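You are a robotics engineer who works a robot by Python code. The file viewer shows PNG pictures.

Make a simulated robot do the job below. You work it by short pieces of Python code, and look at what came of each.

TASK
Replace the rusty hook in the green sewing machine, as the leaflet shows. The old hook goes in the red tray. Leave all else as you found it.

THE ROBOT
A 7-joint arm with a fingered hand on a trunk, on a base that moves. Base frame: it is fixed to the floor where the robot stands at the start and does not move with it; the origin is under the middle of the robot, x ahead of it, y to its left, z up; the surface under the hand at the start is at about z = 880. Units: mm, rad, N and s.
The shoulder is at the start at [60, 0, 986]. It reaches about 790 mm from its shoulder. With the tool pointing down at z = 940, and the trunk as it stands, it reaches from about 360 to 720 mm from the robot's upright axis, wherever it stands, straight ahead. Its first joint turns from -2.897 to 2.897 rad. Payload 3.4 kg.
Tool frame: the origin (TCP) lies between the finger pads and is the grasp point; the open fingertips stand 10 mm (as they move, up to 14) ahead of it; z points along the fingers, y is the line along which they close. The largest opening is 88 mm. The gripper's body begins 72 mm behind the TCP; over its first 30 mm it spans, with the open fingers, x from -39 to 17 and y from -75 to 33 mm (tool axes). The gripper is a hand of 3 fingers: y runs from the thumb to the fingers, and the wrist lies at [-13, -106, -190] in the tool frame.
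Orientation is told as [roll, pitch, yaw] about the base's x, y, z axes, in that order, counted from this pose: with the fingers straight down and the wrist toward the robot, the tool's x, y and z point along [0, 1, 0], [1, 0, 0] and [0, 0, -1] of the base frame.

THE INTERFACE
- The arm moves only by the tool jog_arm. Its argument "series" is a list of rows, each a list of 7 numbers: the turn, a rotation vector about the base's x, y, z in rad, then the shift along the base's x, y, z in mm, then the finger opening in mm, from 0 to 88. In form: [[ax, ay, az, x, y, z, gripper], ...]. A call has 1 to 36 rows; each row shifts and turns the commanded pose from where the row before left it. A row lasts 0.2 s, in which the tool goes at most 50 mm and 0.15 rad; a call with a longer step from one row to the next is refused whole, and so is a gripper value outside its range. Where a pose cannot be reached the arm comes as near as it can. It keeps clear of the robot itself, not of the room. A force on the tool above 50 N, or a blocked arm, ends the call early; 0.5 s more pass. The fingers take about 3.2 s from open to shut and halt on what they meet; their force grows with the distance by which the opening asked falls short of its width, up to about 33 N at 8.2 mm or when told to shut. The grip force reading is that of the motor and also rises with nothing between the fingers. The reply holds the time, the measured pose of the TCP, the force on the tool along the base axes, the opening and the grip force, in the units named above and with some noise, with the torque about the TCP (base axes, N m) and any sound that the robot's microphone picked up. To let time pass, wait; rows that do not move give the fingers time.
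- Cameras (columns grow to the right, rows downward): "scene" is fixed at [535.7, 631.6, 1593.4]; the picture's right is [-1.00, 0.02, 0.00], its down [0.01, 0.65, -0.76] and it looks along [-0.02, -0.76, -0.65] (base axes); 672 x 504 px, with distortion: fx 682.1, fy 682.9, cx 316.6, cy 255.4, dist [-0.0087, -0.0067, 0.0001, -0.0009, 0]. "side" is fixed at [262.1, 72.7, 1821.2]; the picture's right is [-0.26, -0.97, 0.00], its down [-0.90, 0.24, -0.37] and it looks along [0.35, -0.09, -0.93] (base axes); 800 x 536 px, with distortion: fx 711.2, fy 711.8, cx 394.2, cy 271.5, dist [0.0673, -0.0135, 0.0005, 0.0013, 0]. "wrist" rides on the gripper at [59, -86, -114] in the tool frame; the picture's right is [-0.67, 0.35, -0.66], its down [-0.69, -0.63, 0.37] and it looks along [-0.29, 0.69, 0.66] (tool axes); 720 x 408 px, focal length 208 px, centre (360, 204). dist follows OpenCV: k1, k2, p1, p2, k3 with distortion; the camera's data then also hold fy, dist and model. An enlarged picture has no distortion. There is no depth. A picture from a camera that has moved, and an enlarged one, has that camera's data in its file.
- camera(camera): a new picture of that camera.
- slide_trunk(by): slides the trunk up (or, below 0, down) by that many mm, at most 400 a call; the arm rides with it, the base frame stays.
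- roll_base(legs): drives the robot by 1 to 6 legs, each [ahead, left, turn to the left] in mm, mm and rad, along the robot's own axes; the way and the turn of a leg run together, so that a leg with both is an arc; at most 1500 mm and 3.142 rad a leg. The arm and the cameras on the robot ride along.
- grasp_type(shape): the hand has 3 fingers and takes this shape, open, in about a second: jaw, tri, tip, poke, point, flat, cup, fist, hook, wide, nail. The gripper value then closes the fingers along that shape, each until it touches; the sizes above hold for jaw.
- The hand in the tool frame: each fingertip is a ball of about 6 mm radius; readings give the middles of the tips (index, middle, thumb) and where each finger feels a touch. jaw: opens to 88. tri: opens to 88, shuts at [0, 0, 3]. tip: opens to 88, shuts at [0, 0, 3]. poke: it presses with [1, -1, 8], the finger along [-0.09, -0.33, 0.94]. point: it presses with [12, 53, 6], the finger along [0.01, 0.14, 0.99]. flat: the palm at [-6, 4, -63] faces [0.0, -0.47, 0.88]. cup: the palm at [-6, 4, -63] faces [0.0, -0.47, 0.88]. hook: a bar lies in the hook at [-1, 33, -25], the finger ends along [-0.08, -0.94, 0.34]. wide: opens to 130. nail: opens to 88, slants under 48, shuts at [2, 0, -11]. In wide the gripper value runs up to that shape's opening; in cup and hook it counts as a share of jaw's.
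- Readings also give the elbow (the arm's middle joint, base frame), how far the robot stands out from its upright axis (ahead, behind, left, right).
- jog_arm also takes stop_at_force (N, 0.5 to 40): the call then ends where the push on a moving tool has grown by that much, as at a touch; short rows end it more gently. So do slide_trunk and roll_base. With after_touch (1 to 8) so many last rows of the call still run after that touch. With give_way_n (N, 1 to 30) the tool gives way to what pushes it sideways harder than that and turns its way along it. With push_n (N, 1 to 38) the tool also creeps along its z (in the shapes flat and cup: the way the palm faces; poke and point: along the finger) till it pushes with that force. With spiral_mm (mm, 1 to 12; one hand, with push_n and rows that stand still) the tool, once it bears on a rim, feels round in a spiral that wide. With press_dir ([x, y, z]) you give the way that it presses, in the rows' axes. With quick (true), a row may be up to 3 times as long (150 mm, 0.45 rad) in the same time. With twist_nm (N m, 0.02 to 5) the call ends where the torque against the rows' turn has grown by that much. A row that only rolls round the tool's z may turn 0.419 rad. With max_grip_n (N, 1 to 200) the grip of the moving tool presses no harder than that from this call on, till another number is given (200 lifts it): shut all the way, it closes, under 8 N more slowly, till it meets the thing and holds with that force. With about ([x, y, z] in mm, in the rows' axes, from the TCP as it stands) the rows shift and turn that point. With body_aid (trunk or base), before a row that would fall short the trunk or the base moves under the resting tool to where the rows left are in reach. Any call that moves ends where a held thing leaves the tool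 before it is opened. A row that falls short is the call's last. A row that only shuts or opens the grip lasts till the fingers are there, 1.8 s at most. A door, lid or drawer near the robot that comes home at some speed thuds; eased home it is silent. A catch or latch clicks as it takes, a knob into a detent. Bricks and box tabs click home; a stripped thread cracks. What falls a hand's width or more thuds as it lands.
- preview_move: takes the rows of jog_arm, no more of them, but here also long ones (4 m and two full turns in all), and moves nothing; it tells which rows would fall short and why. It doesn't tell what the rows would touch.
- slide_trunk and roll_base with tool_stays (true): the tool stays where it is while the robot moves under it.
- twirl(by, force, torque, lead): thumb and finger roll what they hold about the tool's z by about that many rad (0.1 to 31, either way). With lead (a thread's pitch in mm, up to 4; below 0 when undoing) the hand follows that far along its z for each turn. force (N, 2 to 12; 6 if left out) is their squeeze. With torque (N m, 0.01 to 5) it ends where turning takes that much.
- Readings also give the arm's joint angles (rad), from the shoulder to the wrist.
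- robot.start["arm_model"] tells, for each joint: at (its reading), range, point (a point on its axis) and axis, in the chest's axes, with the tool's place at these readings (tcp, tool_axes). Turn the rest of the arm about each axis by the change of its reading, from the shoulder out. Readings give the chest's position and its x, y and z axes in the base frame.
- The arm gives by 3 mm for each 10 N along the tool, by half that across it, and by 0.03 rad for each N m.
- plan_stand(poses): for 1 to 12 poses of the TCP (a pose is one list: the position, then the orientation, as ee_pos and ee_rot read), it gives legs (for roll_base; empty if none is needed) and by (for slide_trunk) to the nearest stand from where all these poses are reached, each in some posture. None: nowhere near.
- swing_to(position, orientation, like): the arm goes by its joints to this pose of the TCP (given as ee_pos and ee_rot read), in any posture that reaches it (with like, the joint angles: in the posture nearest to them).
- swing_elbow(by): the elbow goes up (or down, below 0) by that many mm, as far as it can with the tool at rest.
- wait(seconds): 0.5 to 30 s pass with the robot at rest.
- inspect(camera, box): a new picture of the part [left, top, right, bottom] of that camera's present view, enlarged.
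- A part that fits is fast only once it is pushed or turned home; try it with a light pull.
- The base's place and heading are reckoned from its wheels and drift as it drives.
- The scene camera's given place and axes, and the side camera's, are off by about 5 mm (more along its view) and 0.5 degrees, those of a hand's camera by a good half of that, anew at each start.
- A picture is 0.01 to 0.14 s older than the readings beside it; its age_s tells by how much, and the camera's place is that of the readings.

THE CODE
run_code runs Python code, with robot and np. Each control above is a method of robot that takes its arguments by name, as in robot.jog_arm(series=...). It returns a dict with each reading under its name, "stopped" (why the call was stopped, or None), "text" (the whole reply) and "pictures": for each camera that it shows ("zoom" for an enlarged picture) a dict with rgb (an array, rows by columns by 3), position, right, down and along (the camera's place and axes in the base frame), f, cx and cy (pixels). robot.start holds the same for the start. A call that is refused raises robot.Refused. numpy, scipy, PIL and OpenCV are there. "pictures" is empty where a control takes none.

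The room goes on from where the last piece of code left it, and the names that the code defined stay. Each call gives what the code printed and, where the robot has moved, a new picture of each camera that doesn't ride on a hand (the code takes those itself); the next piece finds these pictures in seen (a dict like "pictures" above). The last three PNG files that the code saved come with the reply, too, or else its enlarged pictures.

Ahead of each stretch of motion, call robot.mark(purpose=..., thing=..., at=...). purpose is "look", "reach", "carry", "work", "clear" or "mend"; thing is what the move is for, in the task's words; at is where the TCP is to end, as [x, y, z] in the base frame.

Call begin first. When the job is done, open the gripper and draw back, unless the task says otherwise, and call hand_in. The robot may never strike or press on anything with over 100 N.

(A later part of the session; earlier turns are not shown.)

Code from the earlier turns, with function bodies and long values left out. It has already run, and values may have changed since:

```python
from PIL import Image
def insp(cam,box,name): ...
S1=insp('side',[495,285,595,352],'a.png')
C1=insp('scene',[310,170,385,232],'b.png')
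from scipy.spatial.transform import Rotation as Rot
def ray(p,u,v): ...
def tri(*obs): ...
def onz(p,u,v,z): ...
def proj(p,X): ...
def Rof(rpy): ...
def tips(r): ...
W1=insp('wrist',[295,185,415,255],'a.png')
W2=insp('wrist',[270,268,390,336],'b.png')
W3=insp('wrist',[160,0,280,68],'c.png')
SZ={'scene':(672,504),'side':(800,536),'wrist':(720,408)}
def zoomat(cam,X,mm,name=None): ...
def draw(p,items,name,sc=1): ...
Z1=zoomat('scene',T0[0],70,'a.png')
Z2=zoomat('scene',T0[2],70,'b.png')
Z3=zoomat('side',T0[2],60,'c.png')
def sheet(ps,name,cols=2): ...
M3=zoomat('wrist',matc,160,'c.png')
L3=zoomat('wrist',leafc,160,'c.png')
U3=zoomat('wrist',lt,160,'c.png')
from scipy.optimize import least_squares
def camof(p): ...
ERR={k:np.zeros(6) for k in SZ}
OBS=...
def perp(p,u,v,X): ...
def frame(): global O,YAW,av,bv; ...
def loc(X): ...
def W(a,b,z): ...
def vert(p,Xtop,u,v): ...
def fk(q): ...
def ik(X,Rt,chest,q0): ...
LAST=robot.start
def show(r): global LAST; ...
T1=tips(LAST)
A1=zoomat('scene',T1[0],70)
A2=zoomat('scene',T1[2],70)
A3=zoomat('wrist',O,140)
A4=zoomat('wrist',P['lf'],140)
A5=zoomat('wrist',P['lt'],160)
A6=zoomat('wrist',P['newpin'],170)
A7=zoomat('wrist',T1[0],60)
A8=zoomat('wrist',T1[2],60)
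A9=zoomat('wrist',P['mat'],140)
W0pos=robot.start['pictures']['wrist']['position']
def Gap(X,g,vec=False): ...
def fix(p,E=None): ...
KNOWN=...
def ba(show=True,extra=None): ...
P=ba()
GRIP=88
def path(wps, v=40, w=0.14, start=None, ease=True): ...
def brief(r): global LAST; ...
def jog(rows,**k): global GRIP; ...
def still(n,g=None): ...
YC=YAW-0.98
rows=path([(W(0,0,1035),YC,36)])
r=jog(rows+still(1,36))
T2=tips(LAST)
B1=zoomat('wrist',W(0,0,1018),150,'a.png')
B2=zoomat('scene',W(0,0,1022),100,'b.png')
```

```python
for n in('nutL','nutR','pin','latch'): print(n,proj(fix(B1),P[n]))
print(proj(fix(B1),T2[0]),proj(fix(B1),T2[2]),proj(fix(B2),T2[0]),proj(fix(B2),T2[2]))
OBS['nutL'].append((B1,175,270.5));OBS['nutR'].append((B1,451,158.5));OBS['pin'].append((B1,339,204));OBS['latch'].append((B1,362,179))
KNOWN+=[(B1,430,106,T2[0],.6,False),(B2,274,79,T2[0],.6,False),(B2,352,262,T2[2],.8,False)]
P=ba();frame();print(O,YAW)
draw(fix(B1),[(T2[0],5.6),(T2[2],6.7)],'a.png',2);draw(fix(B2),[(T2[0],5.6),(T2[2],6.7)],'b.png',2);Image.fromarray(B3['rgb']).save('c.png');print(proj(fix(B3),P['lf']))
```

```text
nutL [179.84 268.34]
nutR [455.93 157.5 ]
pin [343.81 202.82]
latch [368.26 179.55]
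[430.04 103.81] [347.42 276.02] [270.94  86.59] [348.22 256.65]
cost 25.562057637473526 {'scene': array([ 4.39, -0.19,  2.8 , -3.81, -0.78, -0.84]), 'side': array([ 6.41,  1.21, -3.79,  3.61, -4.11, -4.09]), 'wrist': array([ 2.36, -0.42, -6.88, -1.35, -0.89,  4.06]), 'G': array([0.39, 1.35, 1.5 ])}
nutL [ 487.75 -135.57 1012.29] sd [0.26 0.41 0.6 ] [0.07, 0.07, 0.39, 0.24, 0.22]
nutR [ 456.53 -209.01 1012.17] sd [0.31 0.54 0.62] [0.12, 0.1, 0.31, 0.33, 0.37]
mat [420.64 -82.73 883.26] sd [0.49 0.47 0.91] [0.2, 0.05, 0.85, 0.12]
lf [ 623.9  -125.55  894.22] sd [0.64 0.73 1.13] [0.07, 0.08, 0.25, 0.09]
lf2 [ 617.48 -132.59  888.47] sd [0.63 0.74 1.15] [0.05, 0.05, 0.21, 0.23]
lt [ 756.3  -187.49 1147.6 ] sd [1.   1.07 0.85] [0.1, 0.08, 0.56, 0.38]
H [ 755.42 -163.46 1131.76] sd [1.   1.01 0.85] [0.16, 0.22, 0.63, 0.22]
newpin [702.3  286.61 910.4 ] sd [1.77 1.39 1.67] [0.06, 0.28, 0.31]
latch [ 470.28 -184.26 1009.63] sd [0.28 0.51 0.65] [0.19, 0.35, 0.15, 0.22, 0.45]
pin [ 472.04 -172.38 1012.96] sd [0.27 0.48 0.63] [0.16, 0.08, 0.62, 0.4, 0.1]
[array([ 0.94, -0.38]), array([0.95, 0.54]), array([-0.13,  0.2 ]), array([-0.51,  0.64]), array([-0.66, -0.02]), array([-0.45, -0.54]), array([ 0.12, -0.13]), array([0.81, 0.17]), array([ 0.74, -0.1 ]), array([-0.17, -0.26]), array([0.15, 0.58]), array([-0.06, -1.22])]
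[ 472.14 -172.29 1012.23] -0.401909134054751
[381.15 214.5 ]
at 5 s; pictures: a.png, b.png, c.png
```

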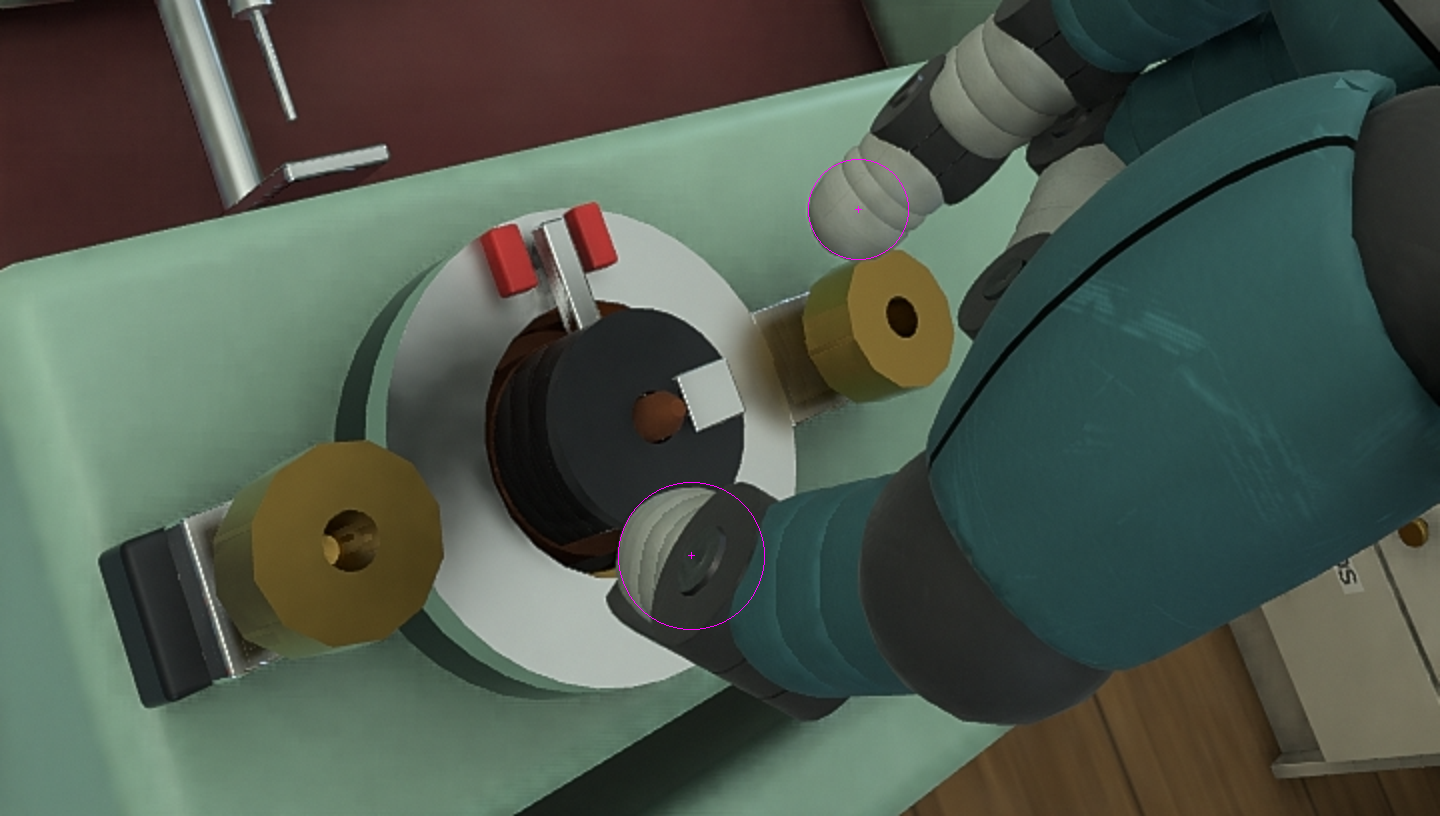

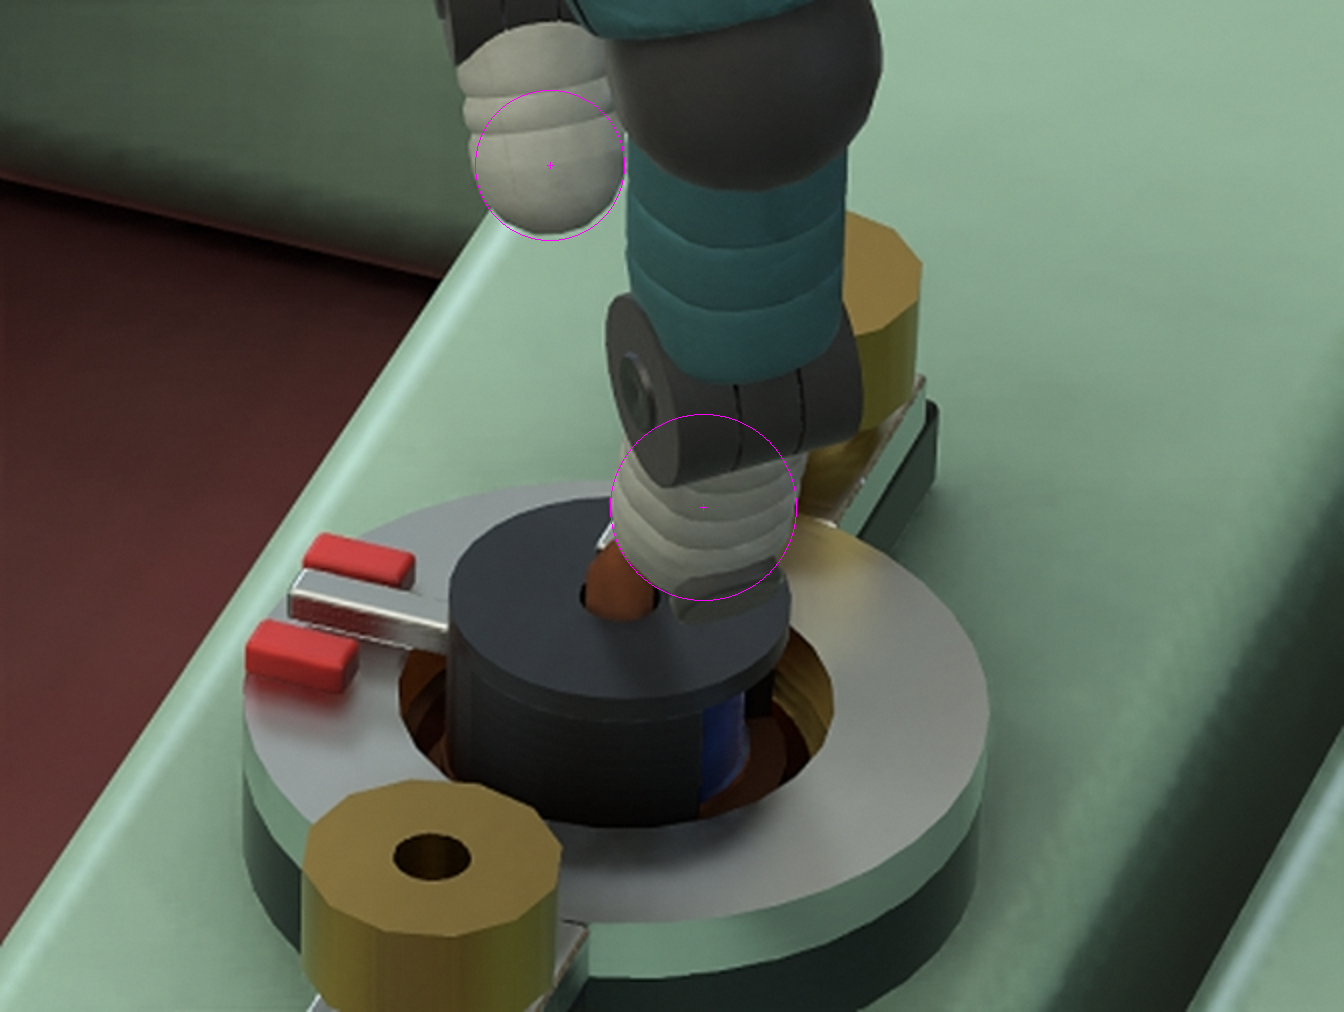

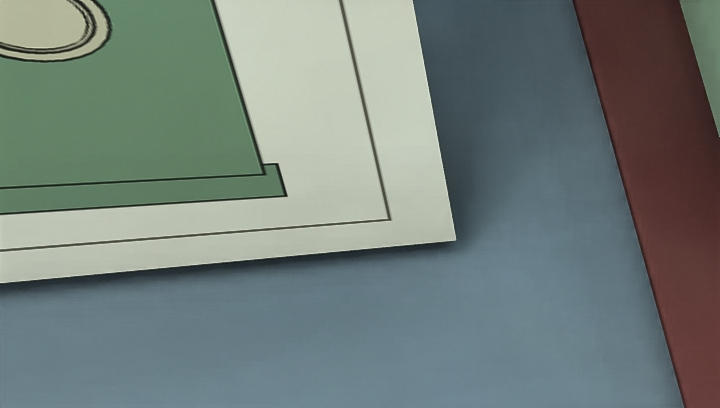

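```python
OBS['lf'].append((B3,390,219));OBS['lf2'].append((B3,455.5,240))
P=ba(False);frame();print(O,YAW,P['mat'],P['pin'])
YC=YAW-0.98
r=jog(path([(W(0,0,1008.2),YC,36)],v=14),stop_at_force=4)
if not r['stopped']:
    r=jog(still(1,15)+still(2,15),max_grip_n=12)
def look(X=None,mm=100):
    global LW,LS
    X=np.array(LAST['ee_pos'])-[0,0,6] if X is None else X
    LW=zoomat('wrist',X,mm*1.2,'a.png');LS=zoomat('scene',X,mm,'b.png')
look()
```

```text
[ 471.88 -172.66 1011.61] -0.4014636910311363 [419.88 -82.75 882.52] [ 471.78 -172.77 1012.34]
clock: 6.6 | ee_pos: [471.2, -173.6, 1007.5] | ee_rot: [0.001, -0.001, -1.38] | force: [0.1, 0.6, 0.6] | torque: [-0.03, 0.03, 0.01] | finger_gap: 35.7 | gripper_force: 0.0 | fingertips: [[-0.1, 23.5, 2.8], [-6.6, -2.9, -40.1], [-0.3, -23.9, 1.9]] | joint angles: [0.784, -0.079, 0.201, 1.925, -0.567, 0.897, 1.073] | joints allow a turn about the tool's z of: [1.571, -2.967]

clock: 8.2 | ee_pos: [471.4, -173.4, 1007.7] | ee_rot: [0.001, -0.002, -1.38] | force: [1.8, -2.0, 1.0] | mean force: [0.48, -0.69, 0.98] | torque: [-0.03, 0.0, -0.02] | finger_gap: 20.3 | gripper_force: 12.3 | fingertips: [[1.2, 15.4, 3.7], [-6.4, -3.1, -46.1], [0.2, -17.1, 2.1]] | touch: [[0.6, 12.5, 3.9], -, [1.0, -13.3, 1.7]] | joint angles: [0.784, -0.08, 0.199, 1.925, -0.567, 0.895, 1.072] | joints allow a turn about the tool's z of: [1.571, -2.967]
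at 8 s; pictures: scene, side, a.png, b.png
```

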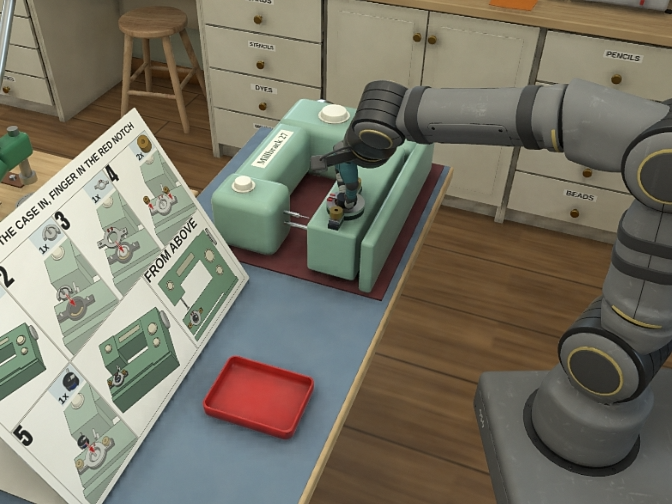

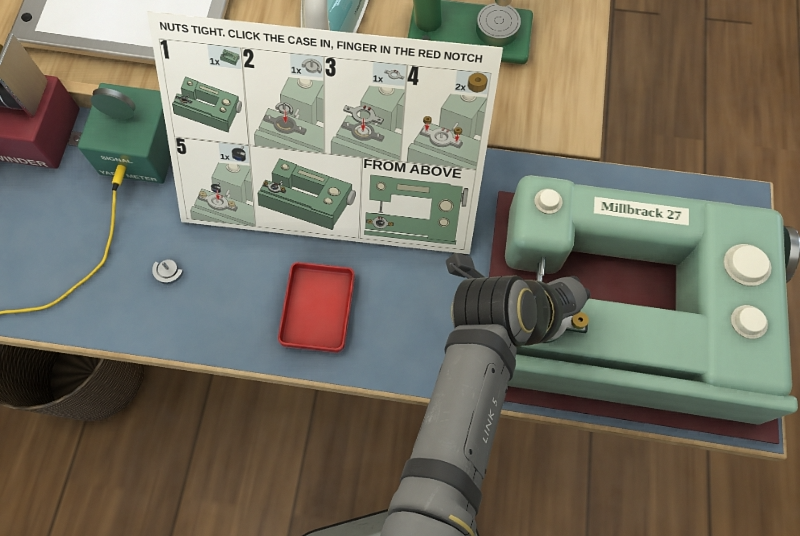

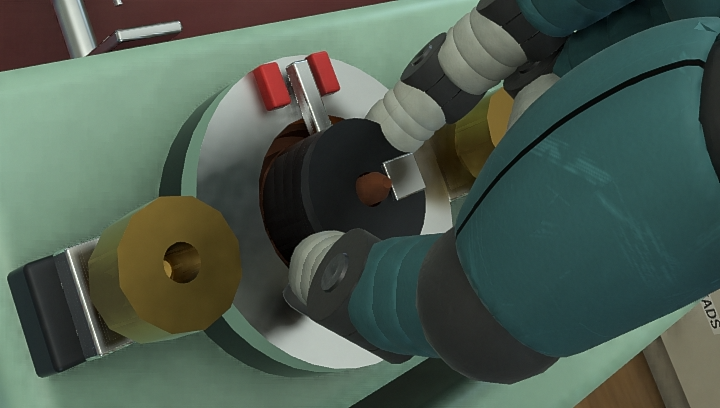

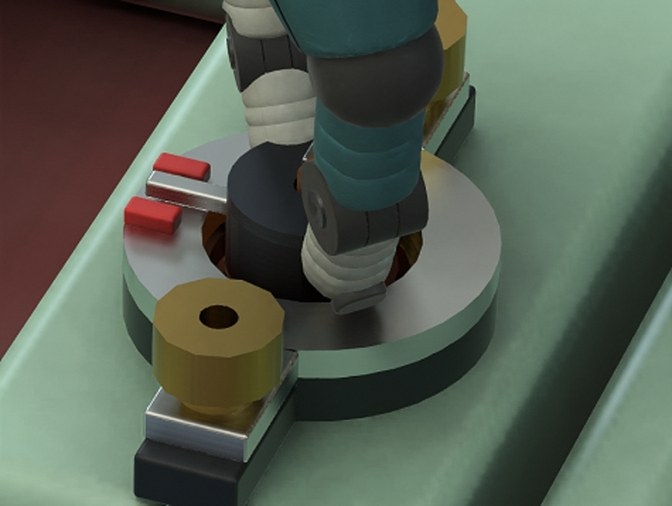

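```python
CASE0=dict(LAST);CASE0W=LW;CASE0S=LS
robot.mark(purpose='work',thing='bobbin case',at=list(W(0,0,1040)))
r=jog([[0,0,0,0,0,2,15]]*4+[[0,0,0,0,0,5,15]]*5,stop_at_force=16)
look()
```

```text
clock: 11.1 | ee_pos: [472.9, -172.9, 1039.5] | ee_rot: [0.001, -0.001, -1.38] | force: [0.1, 0.0, -0.2] | torque: [-0.01, -0.03, -0.01] | finger_gap: 20.0 | gripper_force: 11.9 | fingertips: [[1.4, 16.2, 4.0], [-8.2, -2.4, -50.2], [0.9, -16.9, 2.6]] | touch: [[0.6, 12.6, 3.4], -, [1.5, -12.5, 1.5]] | joint angles: [0.775, -0.094, 0.192, 1.836, -0.525, 0.986, 1.005] | joints allow a turn about the tool's z of: [1.396, -2.618] | heard: pop
at 11 s; pictures: scene, side, a.png, b.png
```

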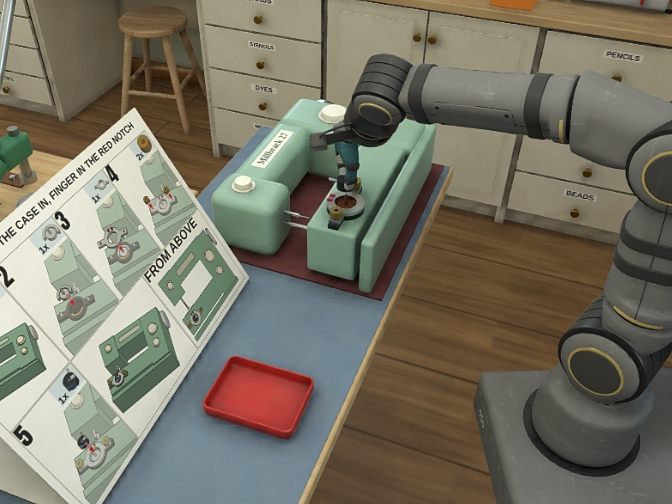

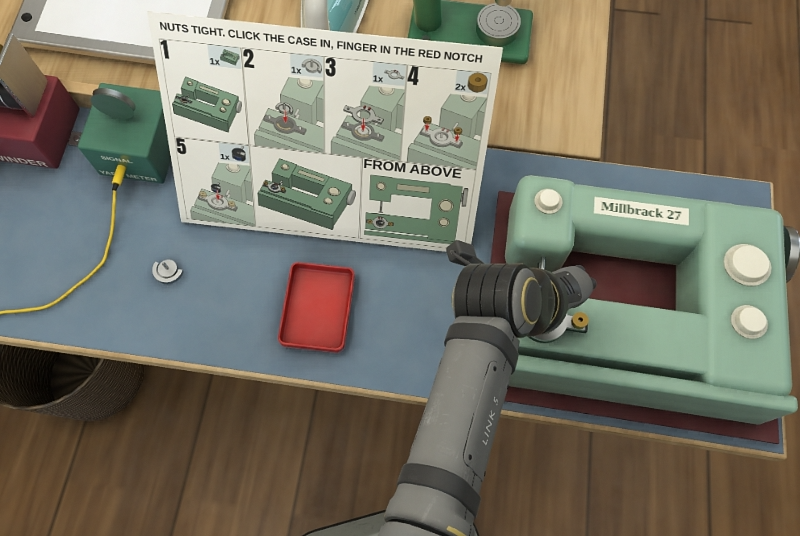

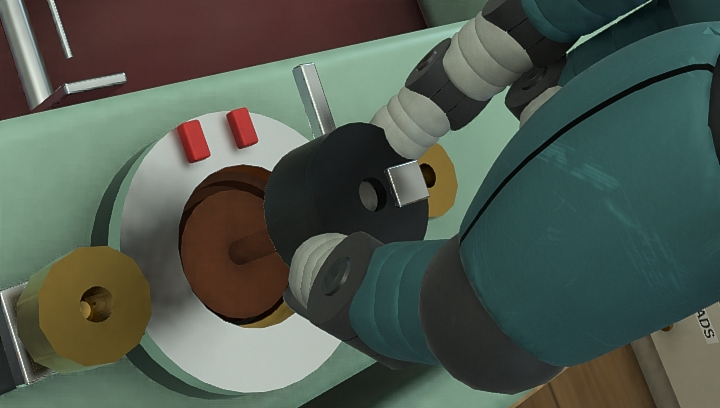

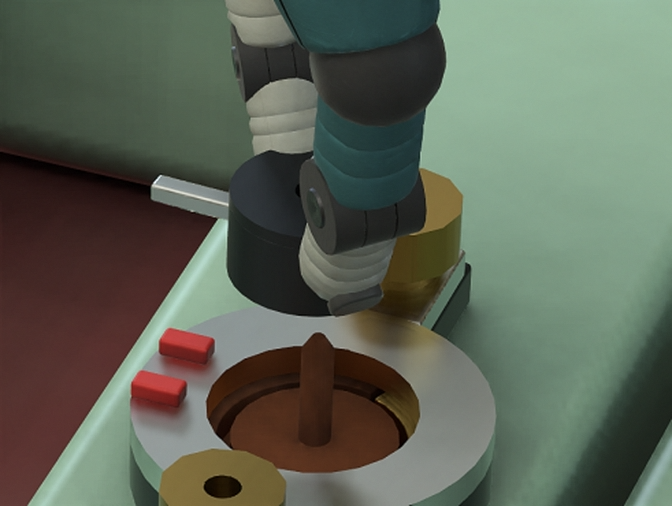

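```python
CASE1=dict(LAST);CASE1W=LW;CASE1S=LS
SP={'case':(68,120),'nutR':(-45,160),'nutL':(-45,125),'ring':(22,172)}
robot.mark(purpose='carry',thing='bobbin case',at=list(W(*SP['case'],896)))
rows=path([(W(35,75,1040),YC,15),(W(60,108,1020),YC,15),(W(*SP['case'],975),YC,15),(W(*SP['case'],902),YC,15)])
print(robot.preview_move(series=rows)['text'])
r=jog(rows)
r=jog([[0,0,0,0,0,-1.2,15]]*10,stop_at_force=2)
look()
```

```text
every row is in reach
fingertips at the last pose, as now bent (base frame): [[584.0, -104.0, 899.0], [573.0, -88.0, 953.0], [578.0, -72.0, 901.0]]
clock: 13.3 | ee_pos: [579.4, -86.8, 904.1] | ee_rot: [-0.002, 0.005, -1.381] | force: [1.0, -0.3, 0.9] | torque: [-0.02, -0.01, -0.03] | finger_gap: 20.0 | gripper_force: 12.4 | fingertips: [[1.4, 16.2, 4.0], [-8.2, -2.4, -50.2], [0.9, -16.9, 2.6]] | touch: [[1.2, 11.6, 2.4], -, [1.7, -12.8, 1.4]] | joint angles: [0.511, 0.302, 0.318, 1.829, -0.876, 0.948, 1.67] | joints allow a turn about the tool's z of: [1.571, -0.698]

clock: 15.7 | ee_pos: [581.8, -88.2, 895.0] | ee_rot: [-0.002, 0.005, -1.381] | force: [0.5, 0.1, 1.1] | torque: [-0.01, 0.0, 0.02] | finger_gap: 20.0 | gripper_force: 11.8 | fingertips: [[0.8, 14.4, 3.8], [-8.2, -2.4, -50.2], [0.9, -16.9, 2.6]] | touch: [[1.0, 11.1, 2.2], -, [2.5, -12.6, 1.7]] | joint angles: [0.555, 0.326, 0.365, 1.833, -0.913, 0.942, 1.698] | joints allow a turn about the tool's z of: [1.745, -0.698] | stopped in row 9: the force on the tool changed by as much as was asked; the commanded pose now lies on the row's line, as far along as the tool got
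at 16 s; pictures: scene, side, a.png, b.png
```

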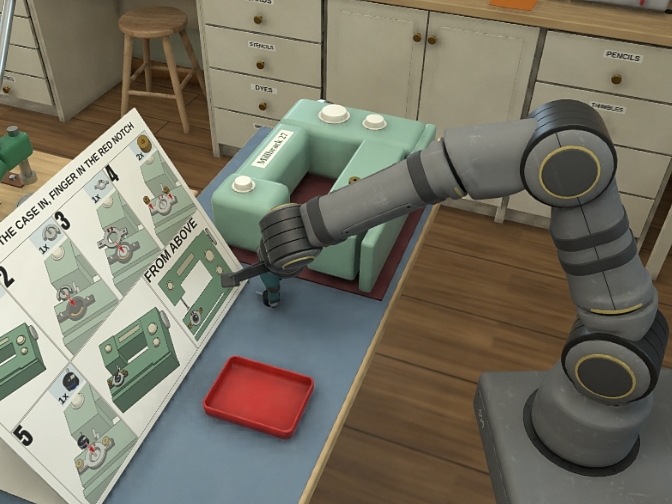

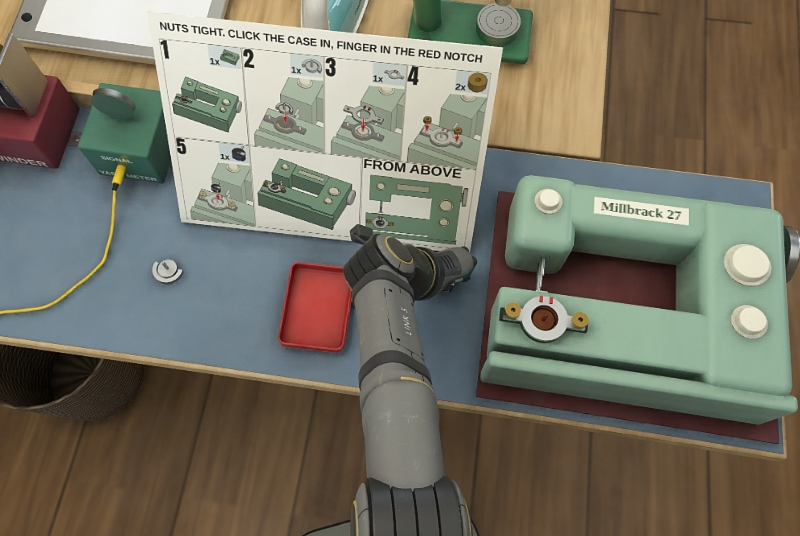

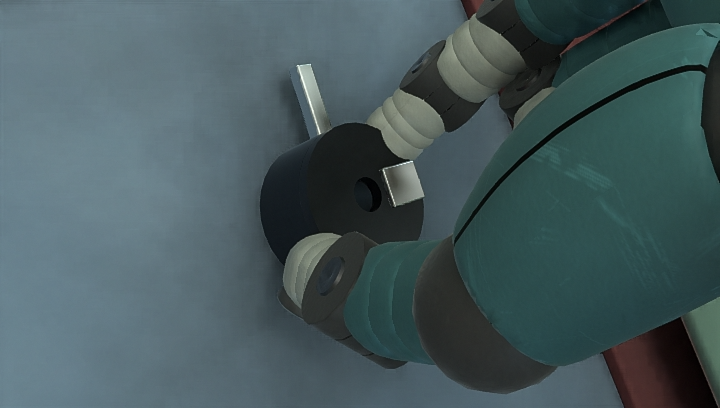

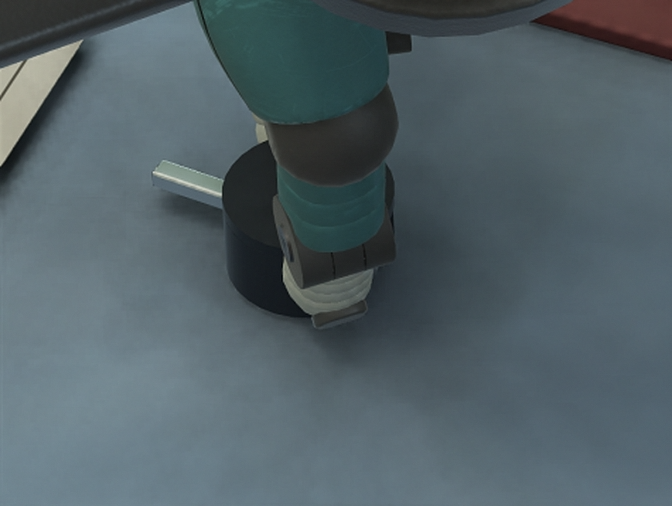

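```python
CASE2=dict(LAST)
robot.mark(purpose='clear',thing='bobbin case',at=list(W(*SP['case'],930)))
r=jog(still(1,34))
CASE3=dict(LAST);CASE3W=zoomat('wrist',np.array(LAST['ee_pos'])-[0,0,6],120,'c.png')
robot.mark(purpose='reach',thing='left nut',at=list(W(0,40,1010)))
p=np.array(LAST['ee_pos'])
rows=path([(p+[0,0,35],YC,34),(W(50,105,1010),YC+.35,32),(W(22,70,1036),YAW-.25,31),(W(0,40,1034),YAW,30),(W(0,40,1024),YAW,30)])
r=jog(rows+still(1,30))
look(W(0,40,1014),80)
```

```text
clock: 17.0 | ee_pos: [581.6, -88.7, 894.6] | ee_rot: [-0.002, 0.005, -1.381] | force: [0.9, 0.8, -0.4] | mean force: [0.02, -0.08, 0.5] | torque: [-0.01, 0.0, 0.0] | finger_gap: 32.1 | gripper_force: 0.0 | fingertips: [[-0.1, 24.0, 3.9], [-7.4, -2.5, -41.6], [0.4, -24.1, 2.3]] | joint angles: [0.555, 0.326, 0.363, 1.833, -0.913, 0.942, 1.698] | joints allow a turn about the tool's z of: [1.745, -0.698]

clock: 19.5 | ee_pos: [486.0, -137.0, 1024.8] | ee_rot: [-0.002, -0.006, -0.406] | force: [-0.4, -0.5, 0.3] | torque: [-0.04, -0.01, 0.02] | finger_gap: 29.4 | gripper_force: 0.0 | fingertips: [[-0.1, 20.3, 4.4], [-6.4, -3.1, -40.1], [0.1, -22.0, 1.4]] | joint angles: [0.703, -0.173, -0.063, 1.963, 0.3, 0.752, -0.517] | joints allow a turn about the tool's z of: [2.443, -1.92]
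at 20 s; pictures: scene, side, c.png, a.png, b.png
```

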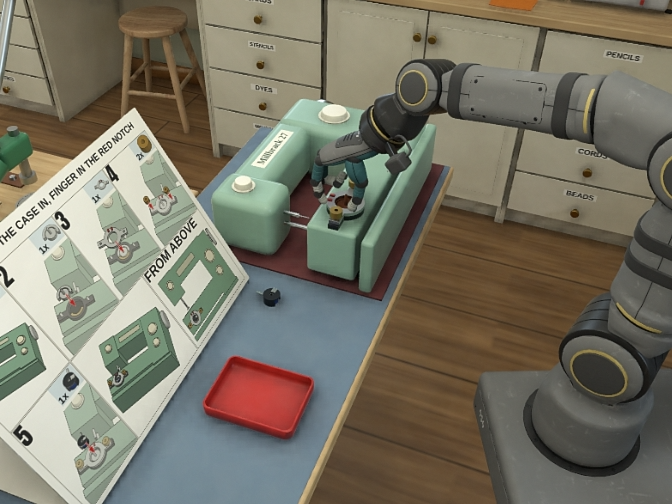

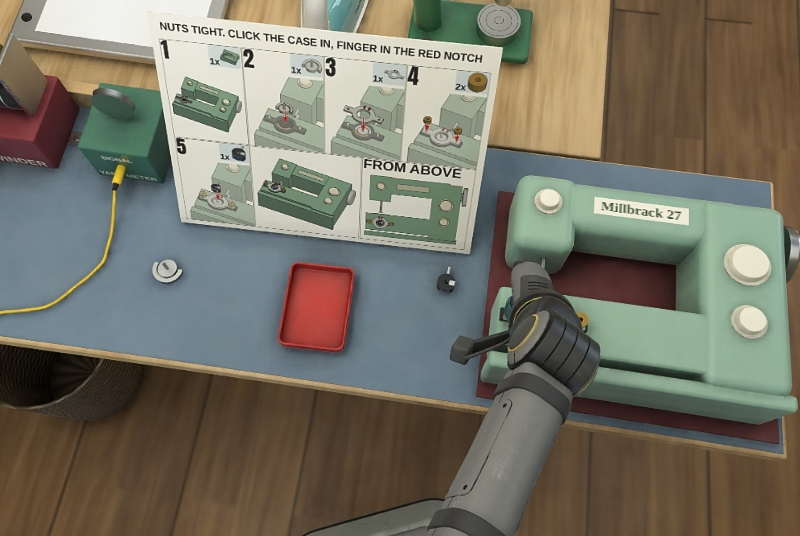

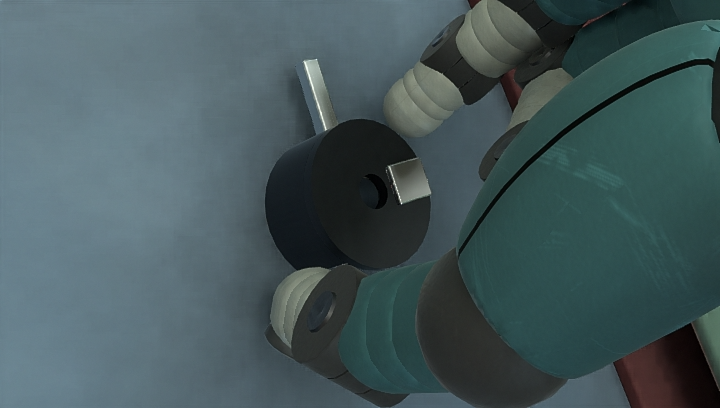

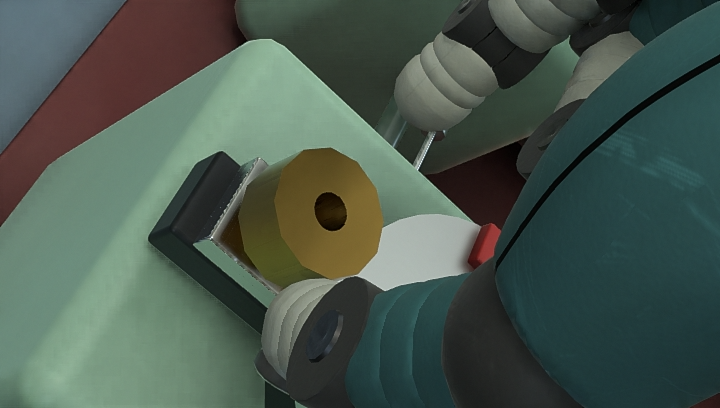

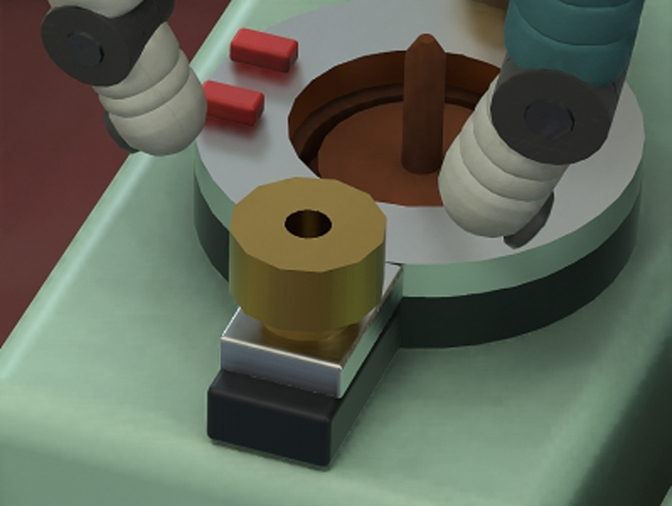

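```python
def Rcam(p):
    R=np.array([p['right'],p['down'],p['along']]).T;U,_,Vt=np.linalg.svd(R);return U@Vt
for rr,p in((robot.start,robot.start['pictures']['wrist']),(CASE0,CASE0W),(CASE1,CASE1W),(CASE3,CASE3W),(LAST,LW)):
    Rt=Rof(rr['ee_rot']);print(Rt.T@(p['position']-rr['ee_pos']),Rot.from_matrix(Rt.T@Rcam(p)).as_rotvec()*1000)
for i in range(4):
    p=robot.camera(camera='wrist')['pictures']['wrist'];print(p['position'],p['along']*1000)
print(onz(fix(LW),331,211.5,O[2]),onz(fix(LS),308,223,O[2]),P['nutL'],tri((fix(LW),331,211.5),(fix(LS),308,223)))
T=tips(LAST);print(proj(fix(LS),T[0]),proj(fix(LS),T[2]),proj(fix(LW),T[0]))
```

```text
[  58.21  -84.   -113.34] [-726.63  817.9  2282.26]
[  58.13  -85.02 -112.51] [-726.91  818.66 2281.92]
[  57.28  -86.01 -114.03] [-727.77  818.81 2281.49]
[  57.49  -85.3  -114.39] [-724.78  816.13 2282.87]
[  59.33  -87.4  -113.45] [-724.47  818.86 2284.17]
[ 428.6  -47.5 1137.6] [ 528.8 -538.6 -656. ]
[ 428.6  -47.5 1137.6] [ 528.8 -538.6 -656. ]
[ 428.6  -47.5 1137.6] [ 528.8 -538.6 -656. ]
[ 428.6  -47.5 1137.6] [ 528.8 -538.6 -656. ]
[ 485.46 -134.84 1011.61] [ 487.59 -135.99 1011.61] [ 487.52 -135.82 1011.66] (array([ 486.95, -136.67, 1010.16]), [0.94, 0.94])
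[164.5  118.95] [496.7  182.04] [435.54  93.16]
at 20 s; pictures: none, as the robot has not moved
```

```python
RC0=Rot.from_rotvec(np.array([-726.1,818.1,2282.5])/1000).as_matrix();PC0=np.array([58.3,-85.6,-113.6])
VIEWS=[]
def newview(r,*ps):
    VIEWS.append((np.array(r['ee_pos'],float),Rof(r['ee_rot']),np.array(r['fingertips'])))
    for p in ps: p['view']=len(VIEWS)-1
    return len(VIEWS)-1
newview(robot.start,W1,W2,W3,M3,L3,U3,Z1,Z2,Z3)
newview({'ee_pos':[459.0,-29.2,1134.8],'ee_rot':[0,-.001,.003],'fingertips':[[0.2,48.8,1.9],[-6.7,-2.7,-38.3],[-0.3,-49.8,1.4]]},A1,A2,A3,A4,A5,A6,A7,A8,A9)
newview({'ee_pos':[472.7,-172.4,1035.2],'ee_rot':[-.001,-.002,-1.387],'fingertips':[[0.1,22.2,3.0],[-7,-2.9,-39.1],[-0.3,-23.9,1.9]]},B1,B2,B3)
newview(CASE0,CASE0W,CASE0S);newview(CASE1,CASE1W,CASE1S);newview(CASE3,CASE3W);newview(LAST,LW,LS)
ERR['V']={}
def vpose(i,E):
    X,R,_=VIEWS[i]
    if i in E['V']: d=E['V'][i];X=X+d[:3];R=Rot.from_rotvec(d[3:]/1000).as_matrix()@R
    if i==0: X=Gap(X,E['G']);R=Gap(R,E['G'],True)
    return X,R
def fix(p,E=None,tool=False):
    E=E or ERR;k=camof(p);e=E[k];q=dict(p);Re=Rot.from_rotvec(e[3:]/1000).as_matrix()
    if k=='wrist':
        X,R=(np.zeros(3),np.eye(3)) if tool else vpose(p['view'],E);pos=X+R@(PC0+RC0@e[:3]);R2=R@RC0@Re
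    else:
        R=Rcam(p);pos=Gap(p['position']+R@e[:3],E['G']);R2=Gap(R@Re,E['G'],True)
    q['position']=pos;q['right'],q['down'],q['along']=R2.T;return q
KN=[(Z1,298,222,0,.5),(Z2,302,213,2,.6),(Z3,332,283,2,.7),(W1,419,77,0,.5),(W1,475,138,1,.5),(A1,310,216,0,.5),(A2,308,217,2,.6),(A7,319,204,0,.5),(A8,345,168,2,1.2),(B1,430,105,0,.5),(B1,346,278,2,.6),(B2,274,79,0,.5),(B2,352,256,2,.8),(LS,160,110,0,.5),(LS,495,182,2,.6),(LW,432,94,0,.5)]
OBS['nutL']+=[(LW,331,211.5),(CASE0W,182.5,262.5),(CASE1W,96,304),(LS,308,223)];OBS['pin'].append((CASE0W,388,184));OBS['latch'].append((CASE0W,412,153))
def ba(show=True,extra=None):
    names=list(OBS);vs=sorted({p['view'] for n in names for p,u,v in OBS[n] if camof(p)=='wrist'}|{k[0]['view'] for k in KN});nv=21+6*len(vs)
    x0=np.concatenate([ERR[k] for k in SZ]+[ERR['G'],np.zeros(6*len(vs))]+[tri(*[(fix(p),u,v) for p,u,v in OBS[n]])[0] for n in names])
    def un(x):
        E={k:x[6*i:6*i+6] for i,k in enumerate(SZ)};E['G']=x[18:21];E['V']=dict(zip(vs,x[21:nv].reshape(-1,6)));return E,dict(zip(names,x[nv:].reshape(-1,3)))
    def f(x):
        E,P=un(x);r=list(E['G']/[4,4,6]);ca={}
        def fx(p):
            if id(p) not in ca: ca[id(p)]=fix(p,E)
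            return ca[id(p)]
        for k in SZ: r+=list(E[k]/(np.array([4,4,8,6,6,6])*(0.6 if k=='wrist' else 1)))
        for d in E['V'].values(): r+=list(d/[.4,.4,.4,1.3,1.3,1.3])
        for n in names:
            for p,u,v in OBS[n]: r+=list(perp(fx(p),u,v,P[n])/(0.3 if n in('mat','pin','latch','newpin','lt','H') else 0.15))
        for p,u,v,j,s in KN:
            X,R=vpose(p['view'],E);r+=list(perp(fx(p),u,v,X+R@VIEWS[p['view']][2][j])/s)
        r.append((P['nutL'][2]-P['nutR'][2])/0.3);r.append((P['mat'][2]-880)/4)
        if extra: r+=extra(P)
        return np.array(r)
    s=least_squares(f,x0,x_scale=1,max_nfev=8);E,P=un(s.x);ERR.update(E)
    sd=np.sqrt(np.diag(np.linalg.inv(s.jac.T@s.jac)))[nv:].reshape(-1,3)
    if show:
        print('cost',s.cost,ERR)
        for n,d in zip(names,sd): print(n,P[n],'sd',d,[round(float(np.linalg.norm(perp(fix(p),u,v,P[n]))),2) for p,u,v in OBS[n]])
        print([perp(fix(p),u,v,vpose(p['view'],E)[0]+vpose(p['view'],E)[1]@VIEWS[p['view']][2][j]) for p,u,v,j,s in KN])
    return P
P=ba();frame();print(O,YAW)
def look(X=None,mm=100):
    global LW,LS
    X=np.array(LAST['ee_pos'])-[0,0,6] if X is None else X
    LW=zoomat('wrist',X,mm*1.2,'a.png');LS=zoomat('scene',X,mm,'b.png');newview(LAST,LW,LS)
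```

```text
cost 36.62804290951249 {'scene': array([ 3.45,  1.11,  1.73, -3.46,  0.78, -2.  ]), 'side': array([ 4.81,  0.33, -4.08,  1.53, -2.05, -4.98]), 'wrist': array([ 1.64, -1.13, -6.95, -4.27,  0.51,  1.89]), 'G': array([ 0.62, -0.22,  2.92]), 'V': {0: array([ 0.06,  0.04, -0.2 , -0.25,  0.  , -0.53]), 1: array([ 0.04,  0.37, -0.25,  0.37,  0.51, -0.11]), 2: array([ 0.14, -0.19, -0.14,  0.26,  0.05,  0.05]), 3: array([ 0.18, -0.51,  0.27,  0.07, -0.01, -0.1 ]), 4: array([-0.85,  0.35, -0.  ,  0.11,  0.26,  0.38]), 6: array([ 0.49, -0.02,  0.31, -0.02, -0.15, -0.06])}}
nutL [ 487.83 -136.95 1010.92] sd [0.24 0.32 0.41] [0.09, 0.02, 0.12, 0.08, 0.1, 0.05, 0.05, 0.13, 0.05]
nutR [ 456.51 -210.66 1010.94] sd [0.29 0.39 0.43] [0.06, 0.1, 0.13, 0.11, 0.09]
mat [420.21 -84.34 881.63] sd [0.38 0.43 0.77] [0.25, 0.13, 0.28, 0.09]
lf [ 623.99 -126.98  892.22] sd [0.54 0.54 0.72] [0.02, 0.1, 0.15, 0.08, 0.05]
lf2 [ 617.59 -134.06  886.34] sd [0.53 0.53 0.74] [0.02, 0.06, 0.18, 0.18, 0.05]
lt [ 757.12 -188.29 1146.23] sd [0.81 0.9  0.62] [0.09, 0.05, 0.08, 0.07]
H [ 756.23 -164.3  1130.15] sd [0.8  0.87 0.61] [0.14, 0.4, 0.15, 0.24]
newpin [701.88 286.33 907.39] sd [1.45 1.19 1.14] [0.18, 0.09, 0.14]
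latch [ 470.46 -186.02 1008.16] sd [0.28 0.4  0.48] [0.16, 0.55, 0.11, 0.29, 0.18, 0.16]
pin [ 471.94 -174.16 1011.45] sd [0.27 0.39 0.48] [0.47, 0.14, 0.42, 0.01, 0.02, 0.23]
[array([ 0.44, -0.85]), array([0.26, 0.25]), array([-0.48, -0.44]), array([0.42, 0.01]), array([ 0.18, -0.72]), array([-0.26, -0.44]), array([0.28, 0.16]), array([ 0.54, -0.79]), array([ 0.03, -0.7 ]), array([-0.56,  0.71]), array([-0.32,  0.62]), array([0.17, 0.4 ]), array([-0.09, -0.56]), array([0.33, 0.87]), array([ 0.05, -0.21]), array([-0.6 ,  0.64])]
[ 472.17 -173.8  1010.93] -0.40173195364547887
at 20 s; pictures: none, as the robot has not moved
```

```python
r=jog(path([(W(0.4,40,1009.6),YAW,28)],v=12),stop_at_force=4)
robot.mark(purpose='work',thing='left nut',at=list(W(0,40,1014)))
if not r['stopped']:
    r=brief(robot.twirl(by=-6.28,lead=-1.0,force=8))
look(W(0,40,1010),80)
```

```text
clock: 20.9 | ee_pos: [488.2, -135.7, 1010.0] | ee_rot: [0.005, 0.004, -0.397] | force: [0.8, 0.0, 1.2] | torque: [-0.01, -0.03, 0.01] | finger_gap: 28.1 | gripper_force: 0.1 | fingertips: [[-0.5, 20.1, 4.0], [-6.4, -3.1, -40.1], [0.4, -20.5, 1.6]] | joint angles: [0.695, -0.152, -0.068, 1.99, 0.316, 0.721, -0.541] | joints allow a turn about the tool's z of: [2.443, -2.094]

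clock: 52.9 | ee_pos: [486.9, -136.4, 1009.8] | ee_rot: [0.003, 0.002, -0.403] | force: [0.3, 0.5, -0.3] | mean force: [-0.36, -0.05, -0.35] | torque: [-0.03, -0.01, 0.02] | finger_gap: 17.7 | gripper_force: 0.0 | fingertips: [[0.0, 16.0, 4.4], [-7.6, -3.2, -42.1], [-0.4, -16.2, 4.0]] | joint angles: [0.571, -0.159, -0.182, 1.991, 0.281, 0.712, -0.508] | fingers rolled: -6.283 | strokes: 4
at 53 s; pictures: scene, side, a.png, b.png
```

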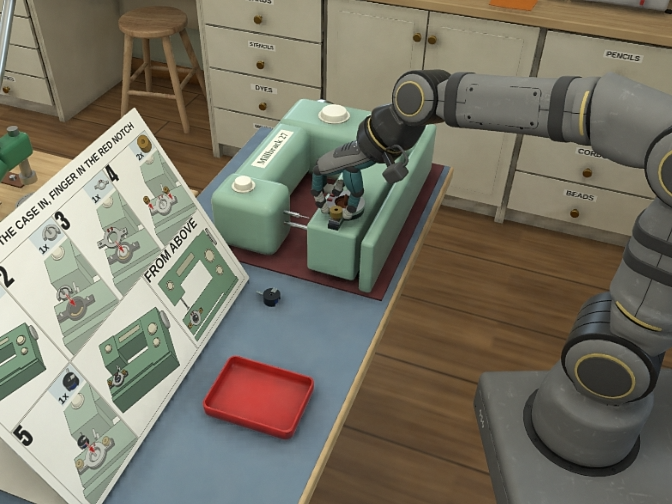

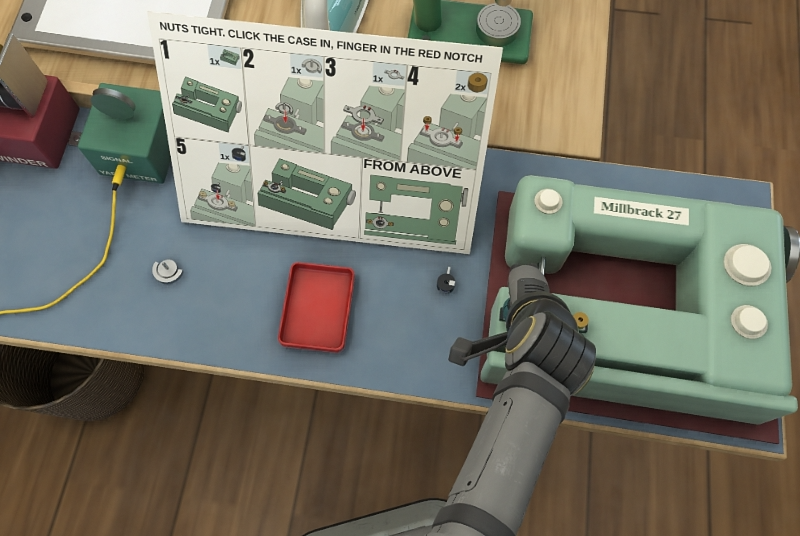

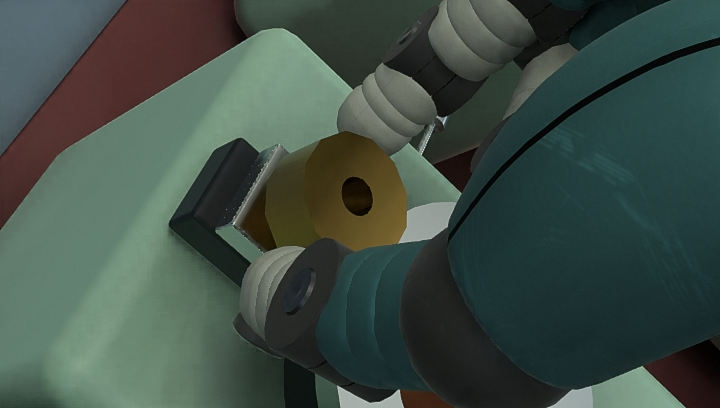

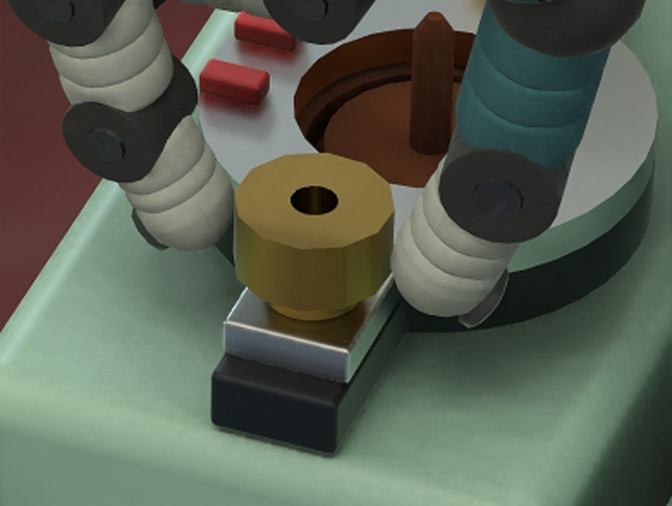

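```python
print(vert(fix(LS),P['nutL'],314.5,200),vert(fix(LW),P['nutL'],357,196.5),tri((fix(LS),314.5,200),(fix(LW),357,196.5)))
```

```text
1011.606066668358 1010.3392012587216 (array([ 487.42, -138.07, 1010.25]), [0.48, 0.48])
at 53 s; pictures: none, as the robot has not moved
```

```python
r=brief(robot.twirl(by=-31,lead=-1.0,force=6))
look(W(0,40,1012),80)
```

```text
clock: 107.0 | ee_pos: [487.5, -137.4, 1016.8] | ee_rot: [0.001, -0.012, 1.336] | force: [0.9, 1.0, -0.5] | torque: [0.04, 0.0, 0.0] | finger_gap: 14.6 | gripper_force: 6.0 | fingertips: [[-0.3, 12.7, 3.4], [-8.1, -0.6, -50.4], [0.4, -13.9, 2.2]] | touch: [[-0.2, 7.6, 2.6], -, [0.1, -9.3, 2.3]] | joint angles: [0.576, 0.51, -0.421, 1.185, 0.709, 1.916, -2.231] | fingers rolled: -14.312 | strokes: 6 | stopped: it has come off its thread and is still held
at 107 s; pictures: scene, side, a.png, b.png
```

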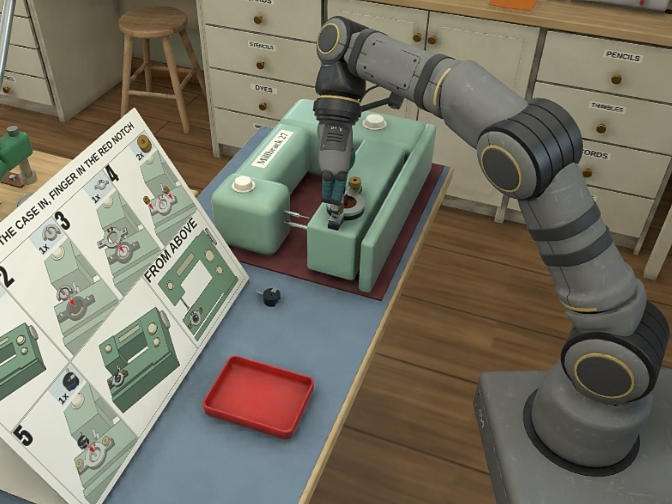

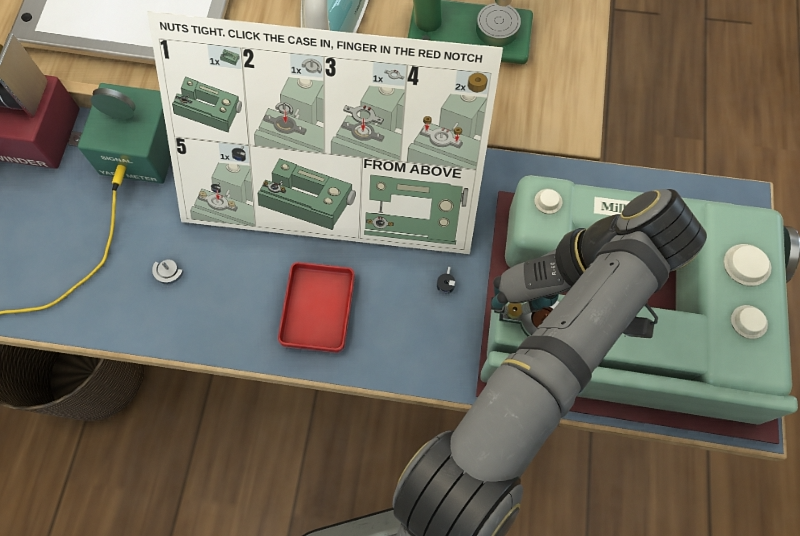

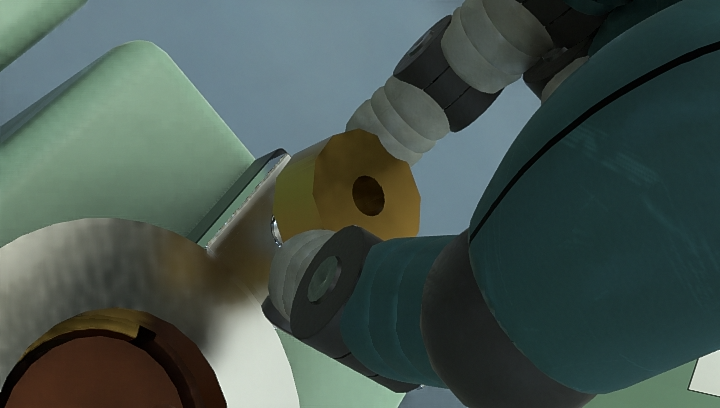

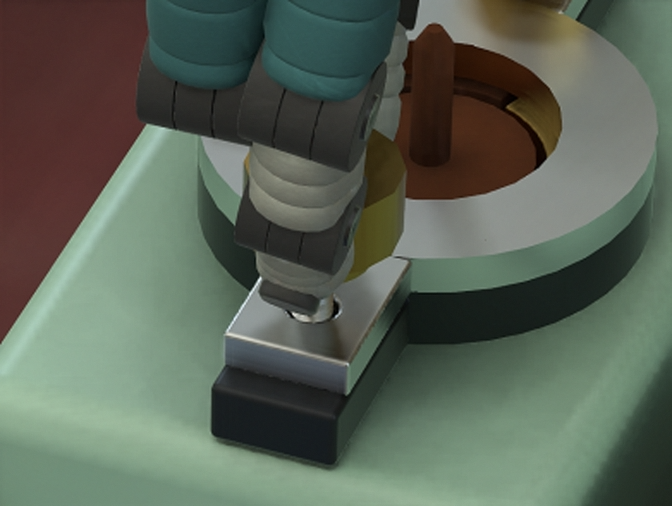

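```python
NL0=dict(LAST);NL0W=LW
GRIP=8
robot.mark(purpose='carry',thing='left nut',at=list(W(*SP['nutL'],894)))
p=np.array(LAST['ee_pos'])
rows=path([(p+[0,0,16],1.2,8),(W(-20,90,1032),0.2,8),(W(-40,122,995),YAW,8),(W(*SP['nutL'],960),YAW,8),(W(*SP['nutL'],901),YAW,8)])
print(len(rows),robot.preview_move(series=rows)['text'])
r=jog(rows,max_grip_n=7)
look(None,80)
```

```text
16 every row is in reach
fingertips at the last pose, as now bent (base frame): [[490.0, -46.0, 898.0], [476.0, -47.0, 951.0], [466.0, -36.0, 899.0]]
clock: 110.8 | ee_pos: [480.1, -39.7, 902.3] | ee_rot: [-0.004, -0.004, -0.4] | force: [0.3, 0.1, -0.1] | torque: [0.01, 0.06, -0.02] | finger_gap: 14.3 | gripper_force: 6.5 | fingertips: [[1.5, 11.0, 3.3], [-8.1, -0.6, -50.4], [0.4, -13.9, 2.2]] | touch: [[1.4, 7.9, 2.9], -, [0.3, -10.4, 2.6]] | joint angles: [0.48, -0.26, -0.01, 2.459, 0.166, 0.3, -0.234] | joints allow a turn about the tool's z of: [0.0, 0.0]
at 111 s; pictures: scene, side, a.png, b.png
```

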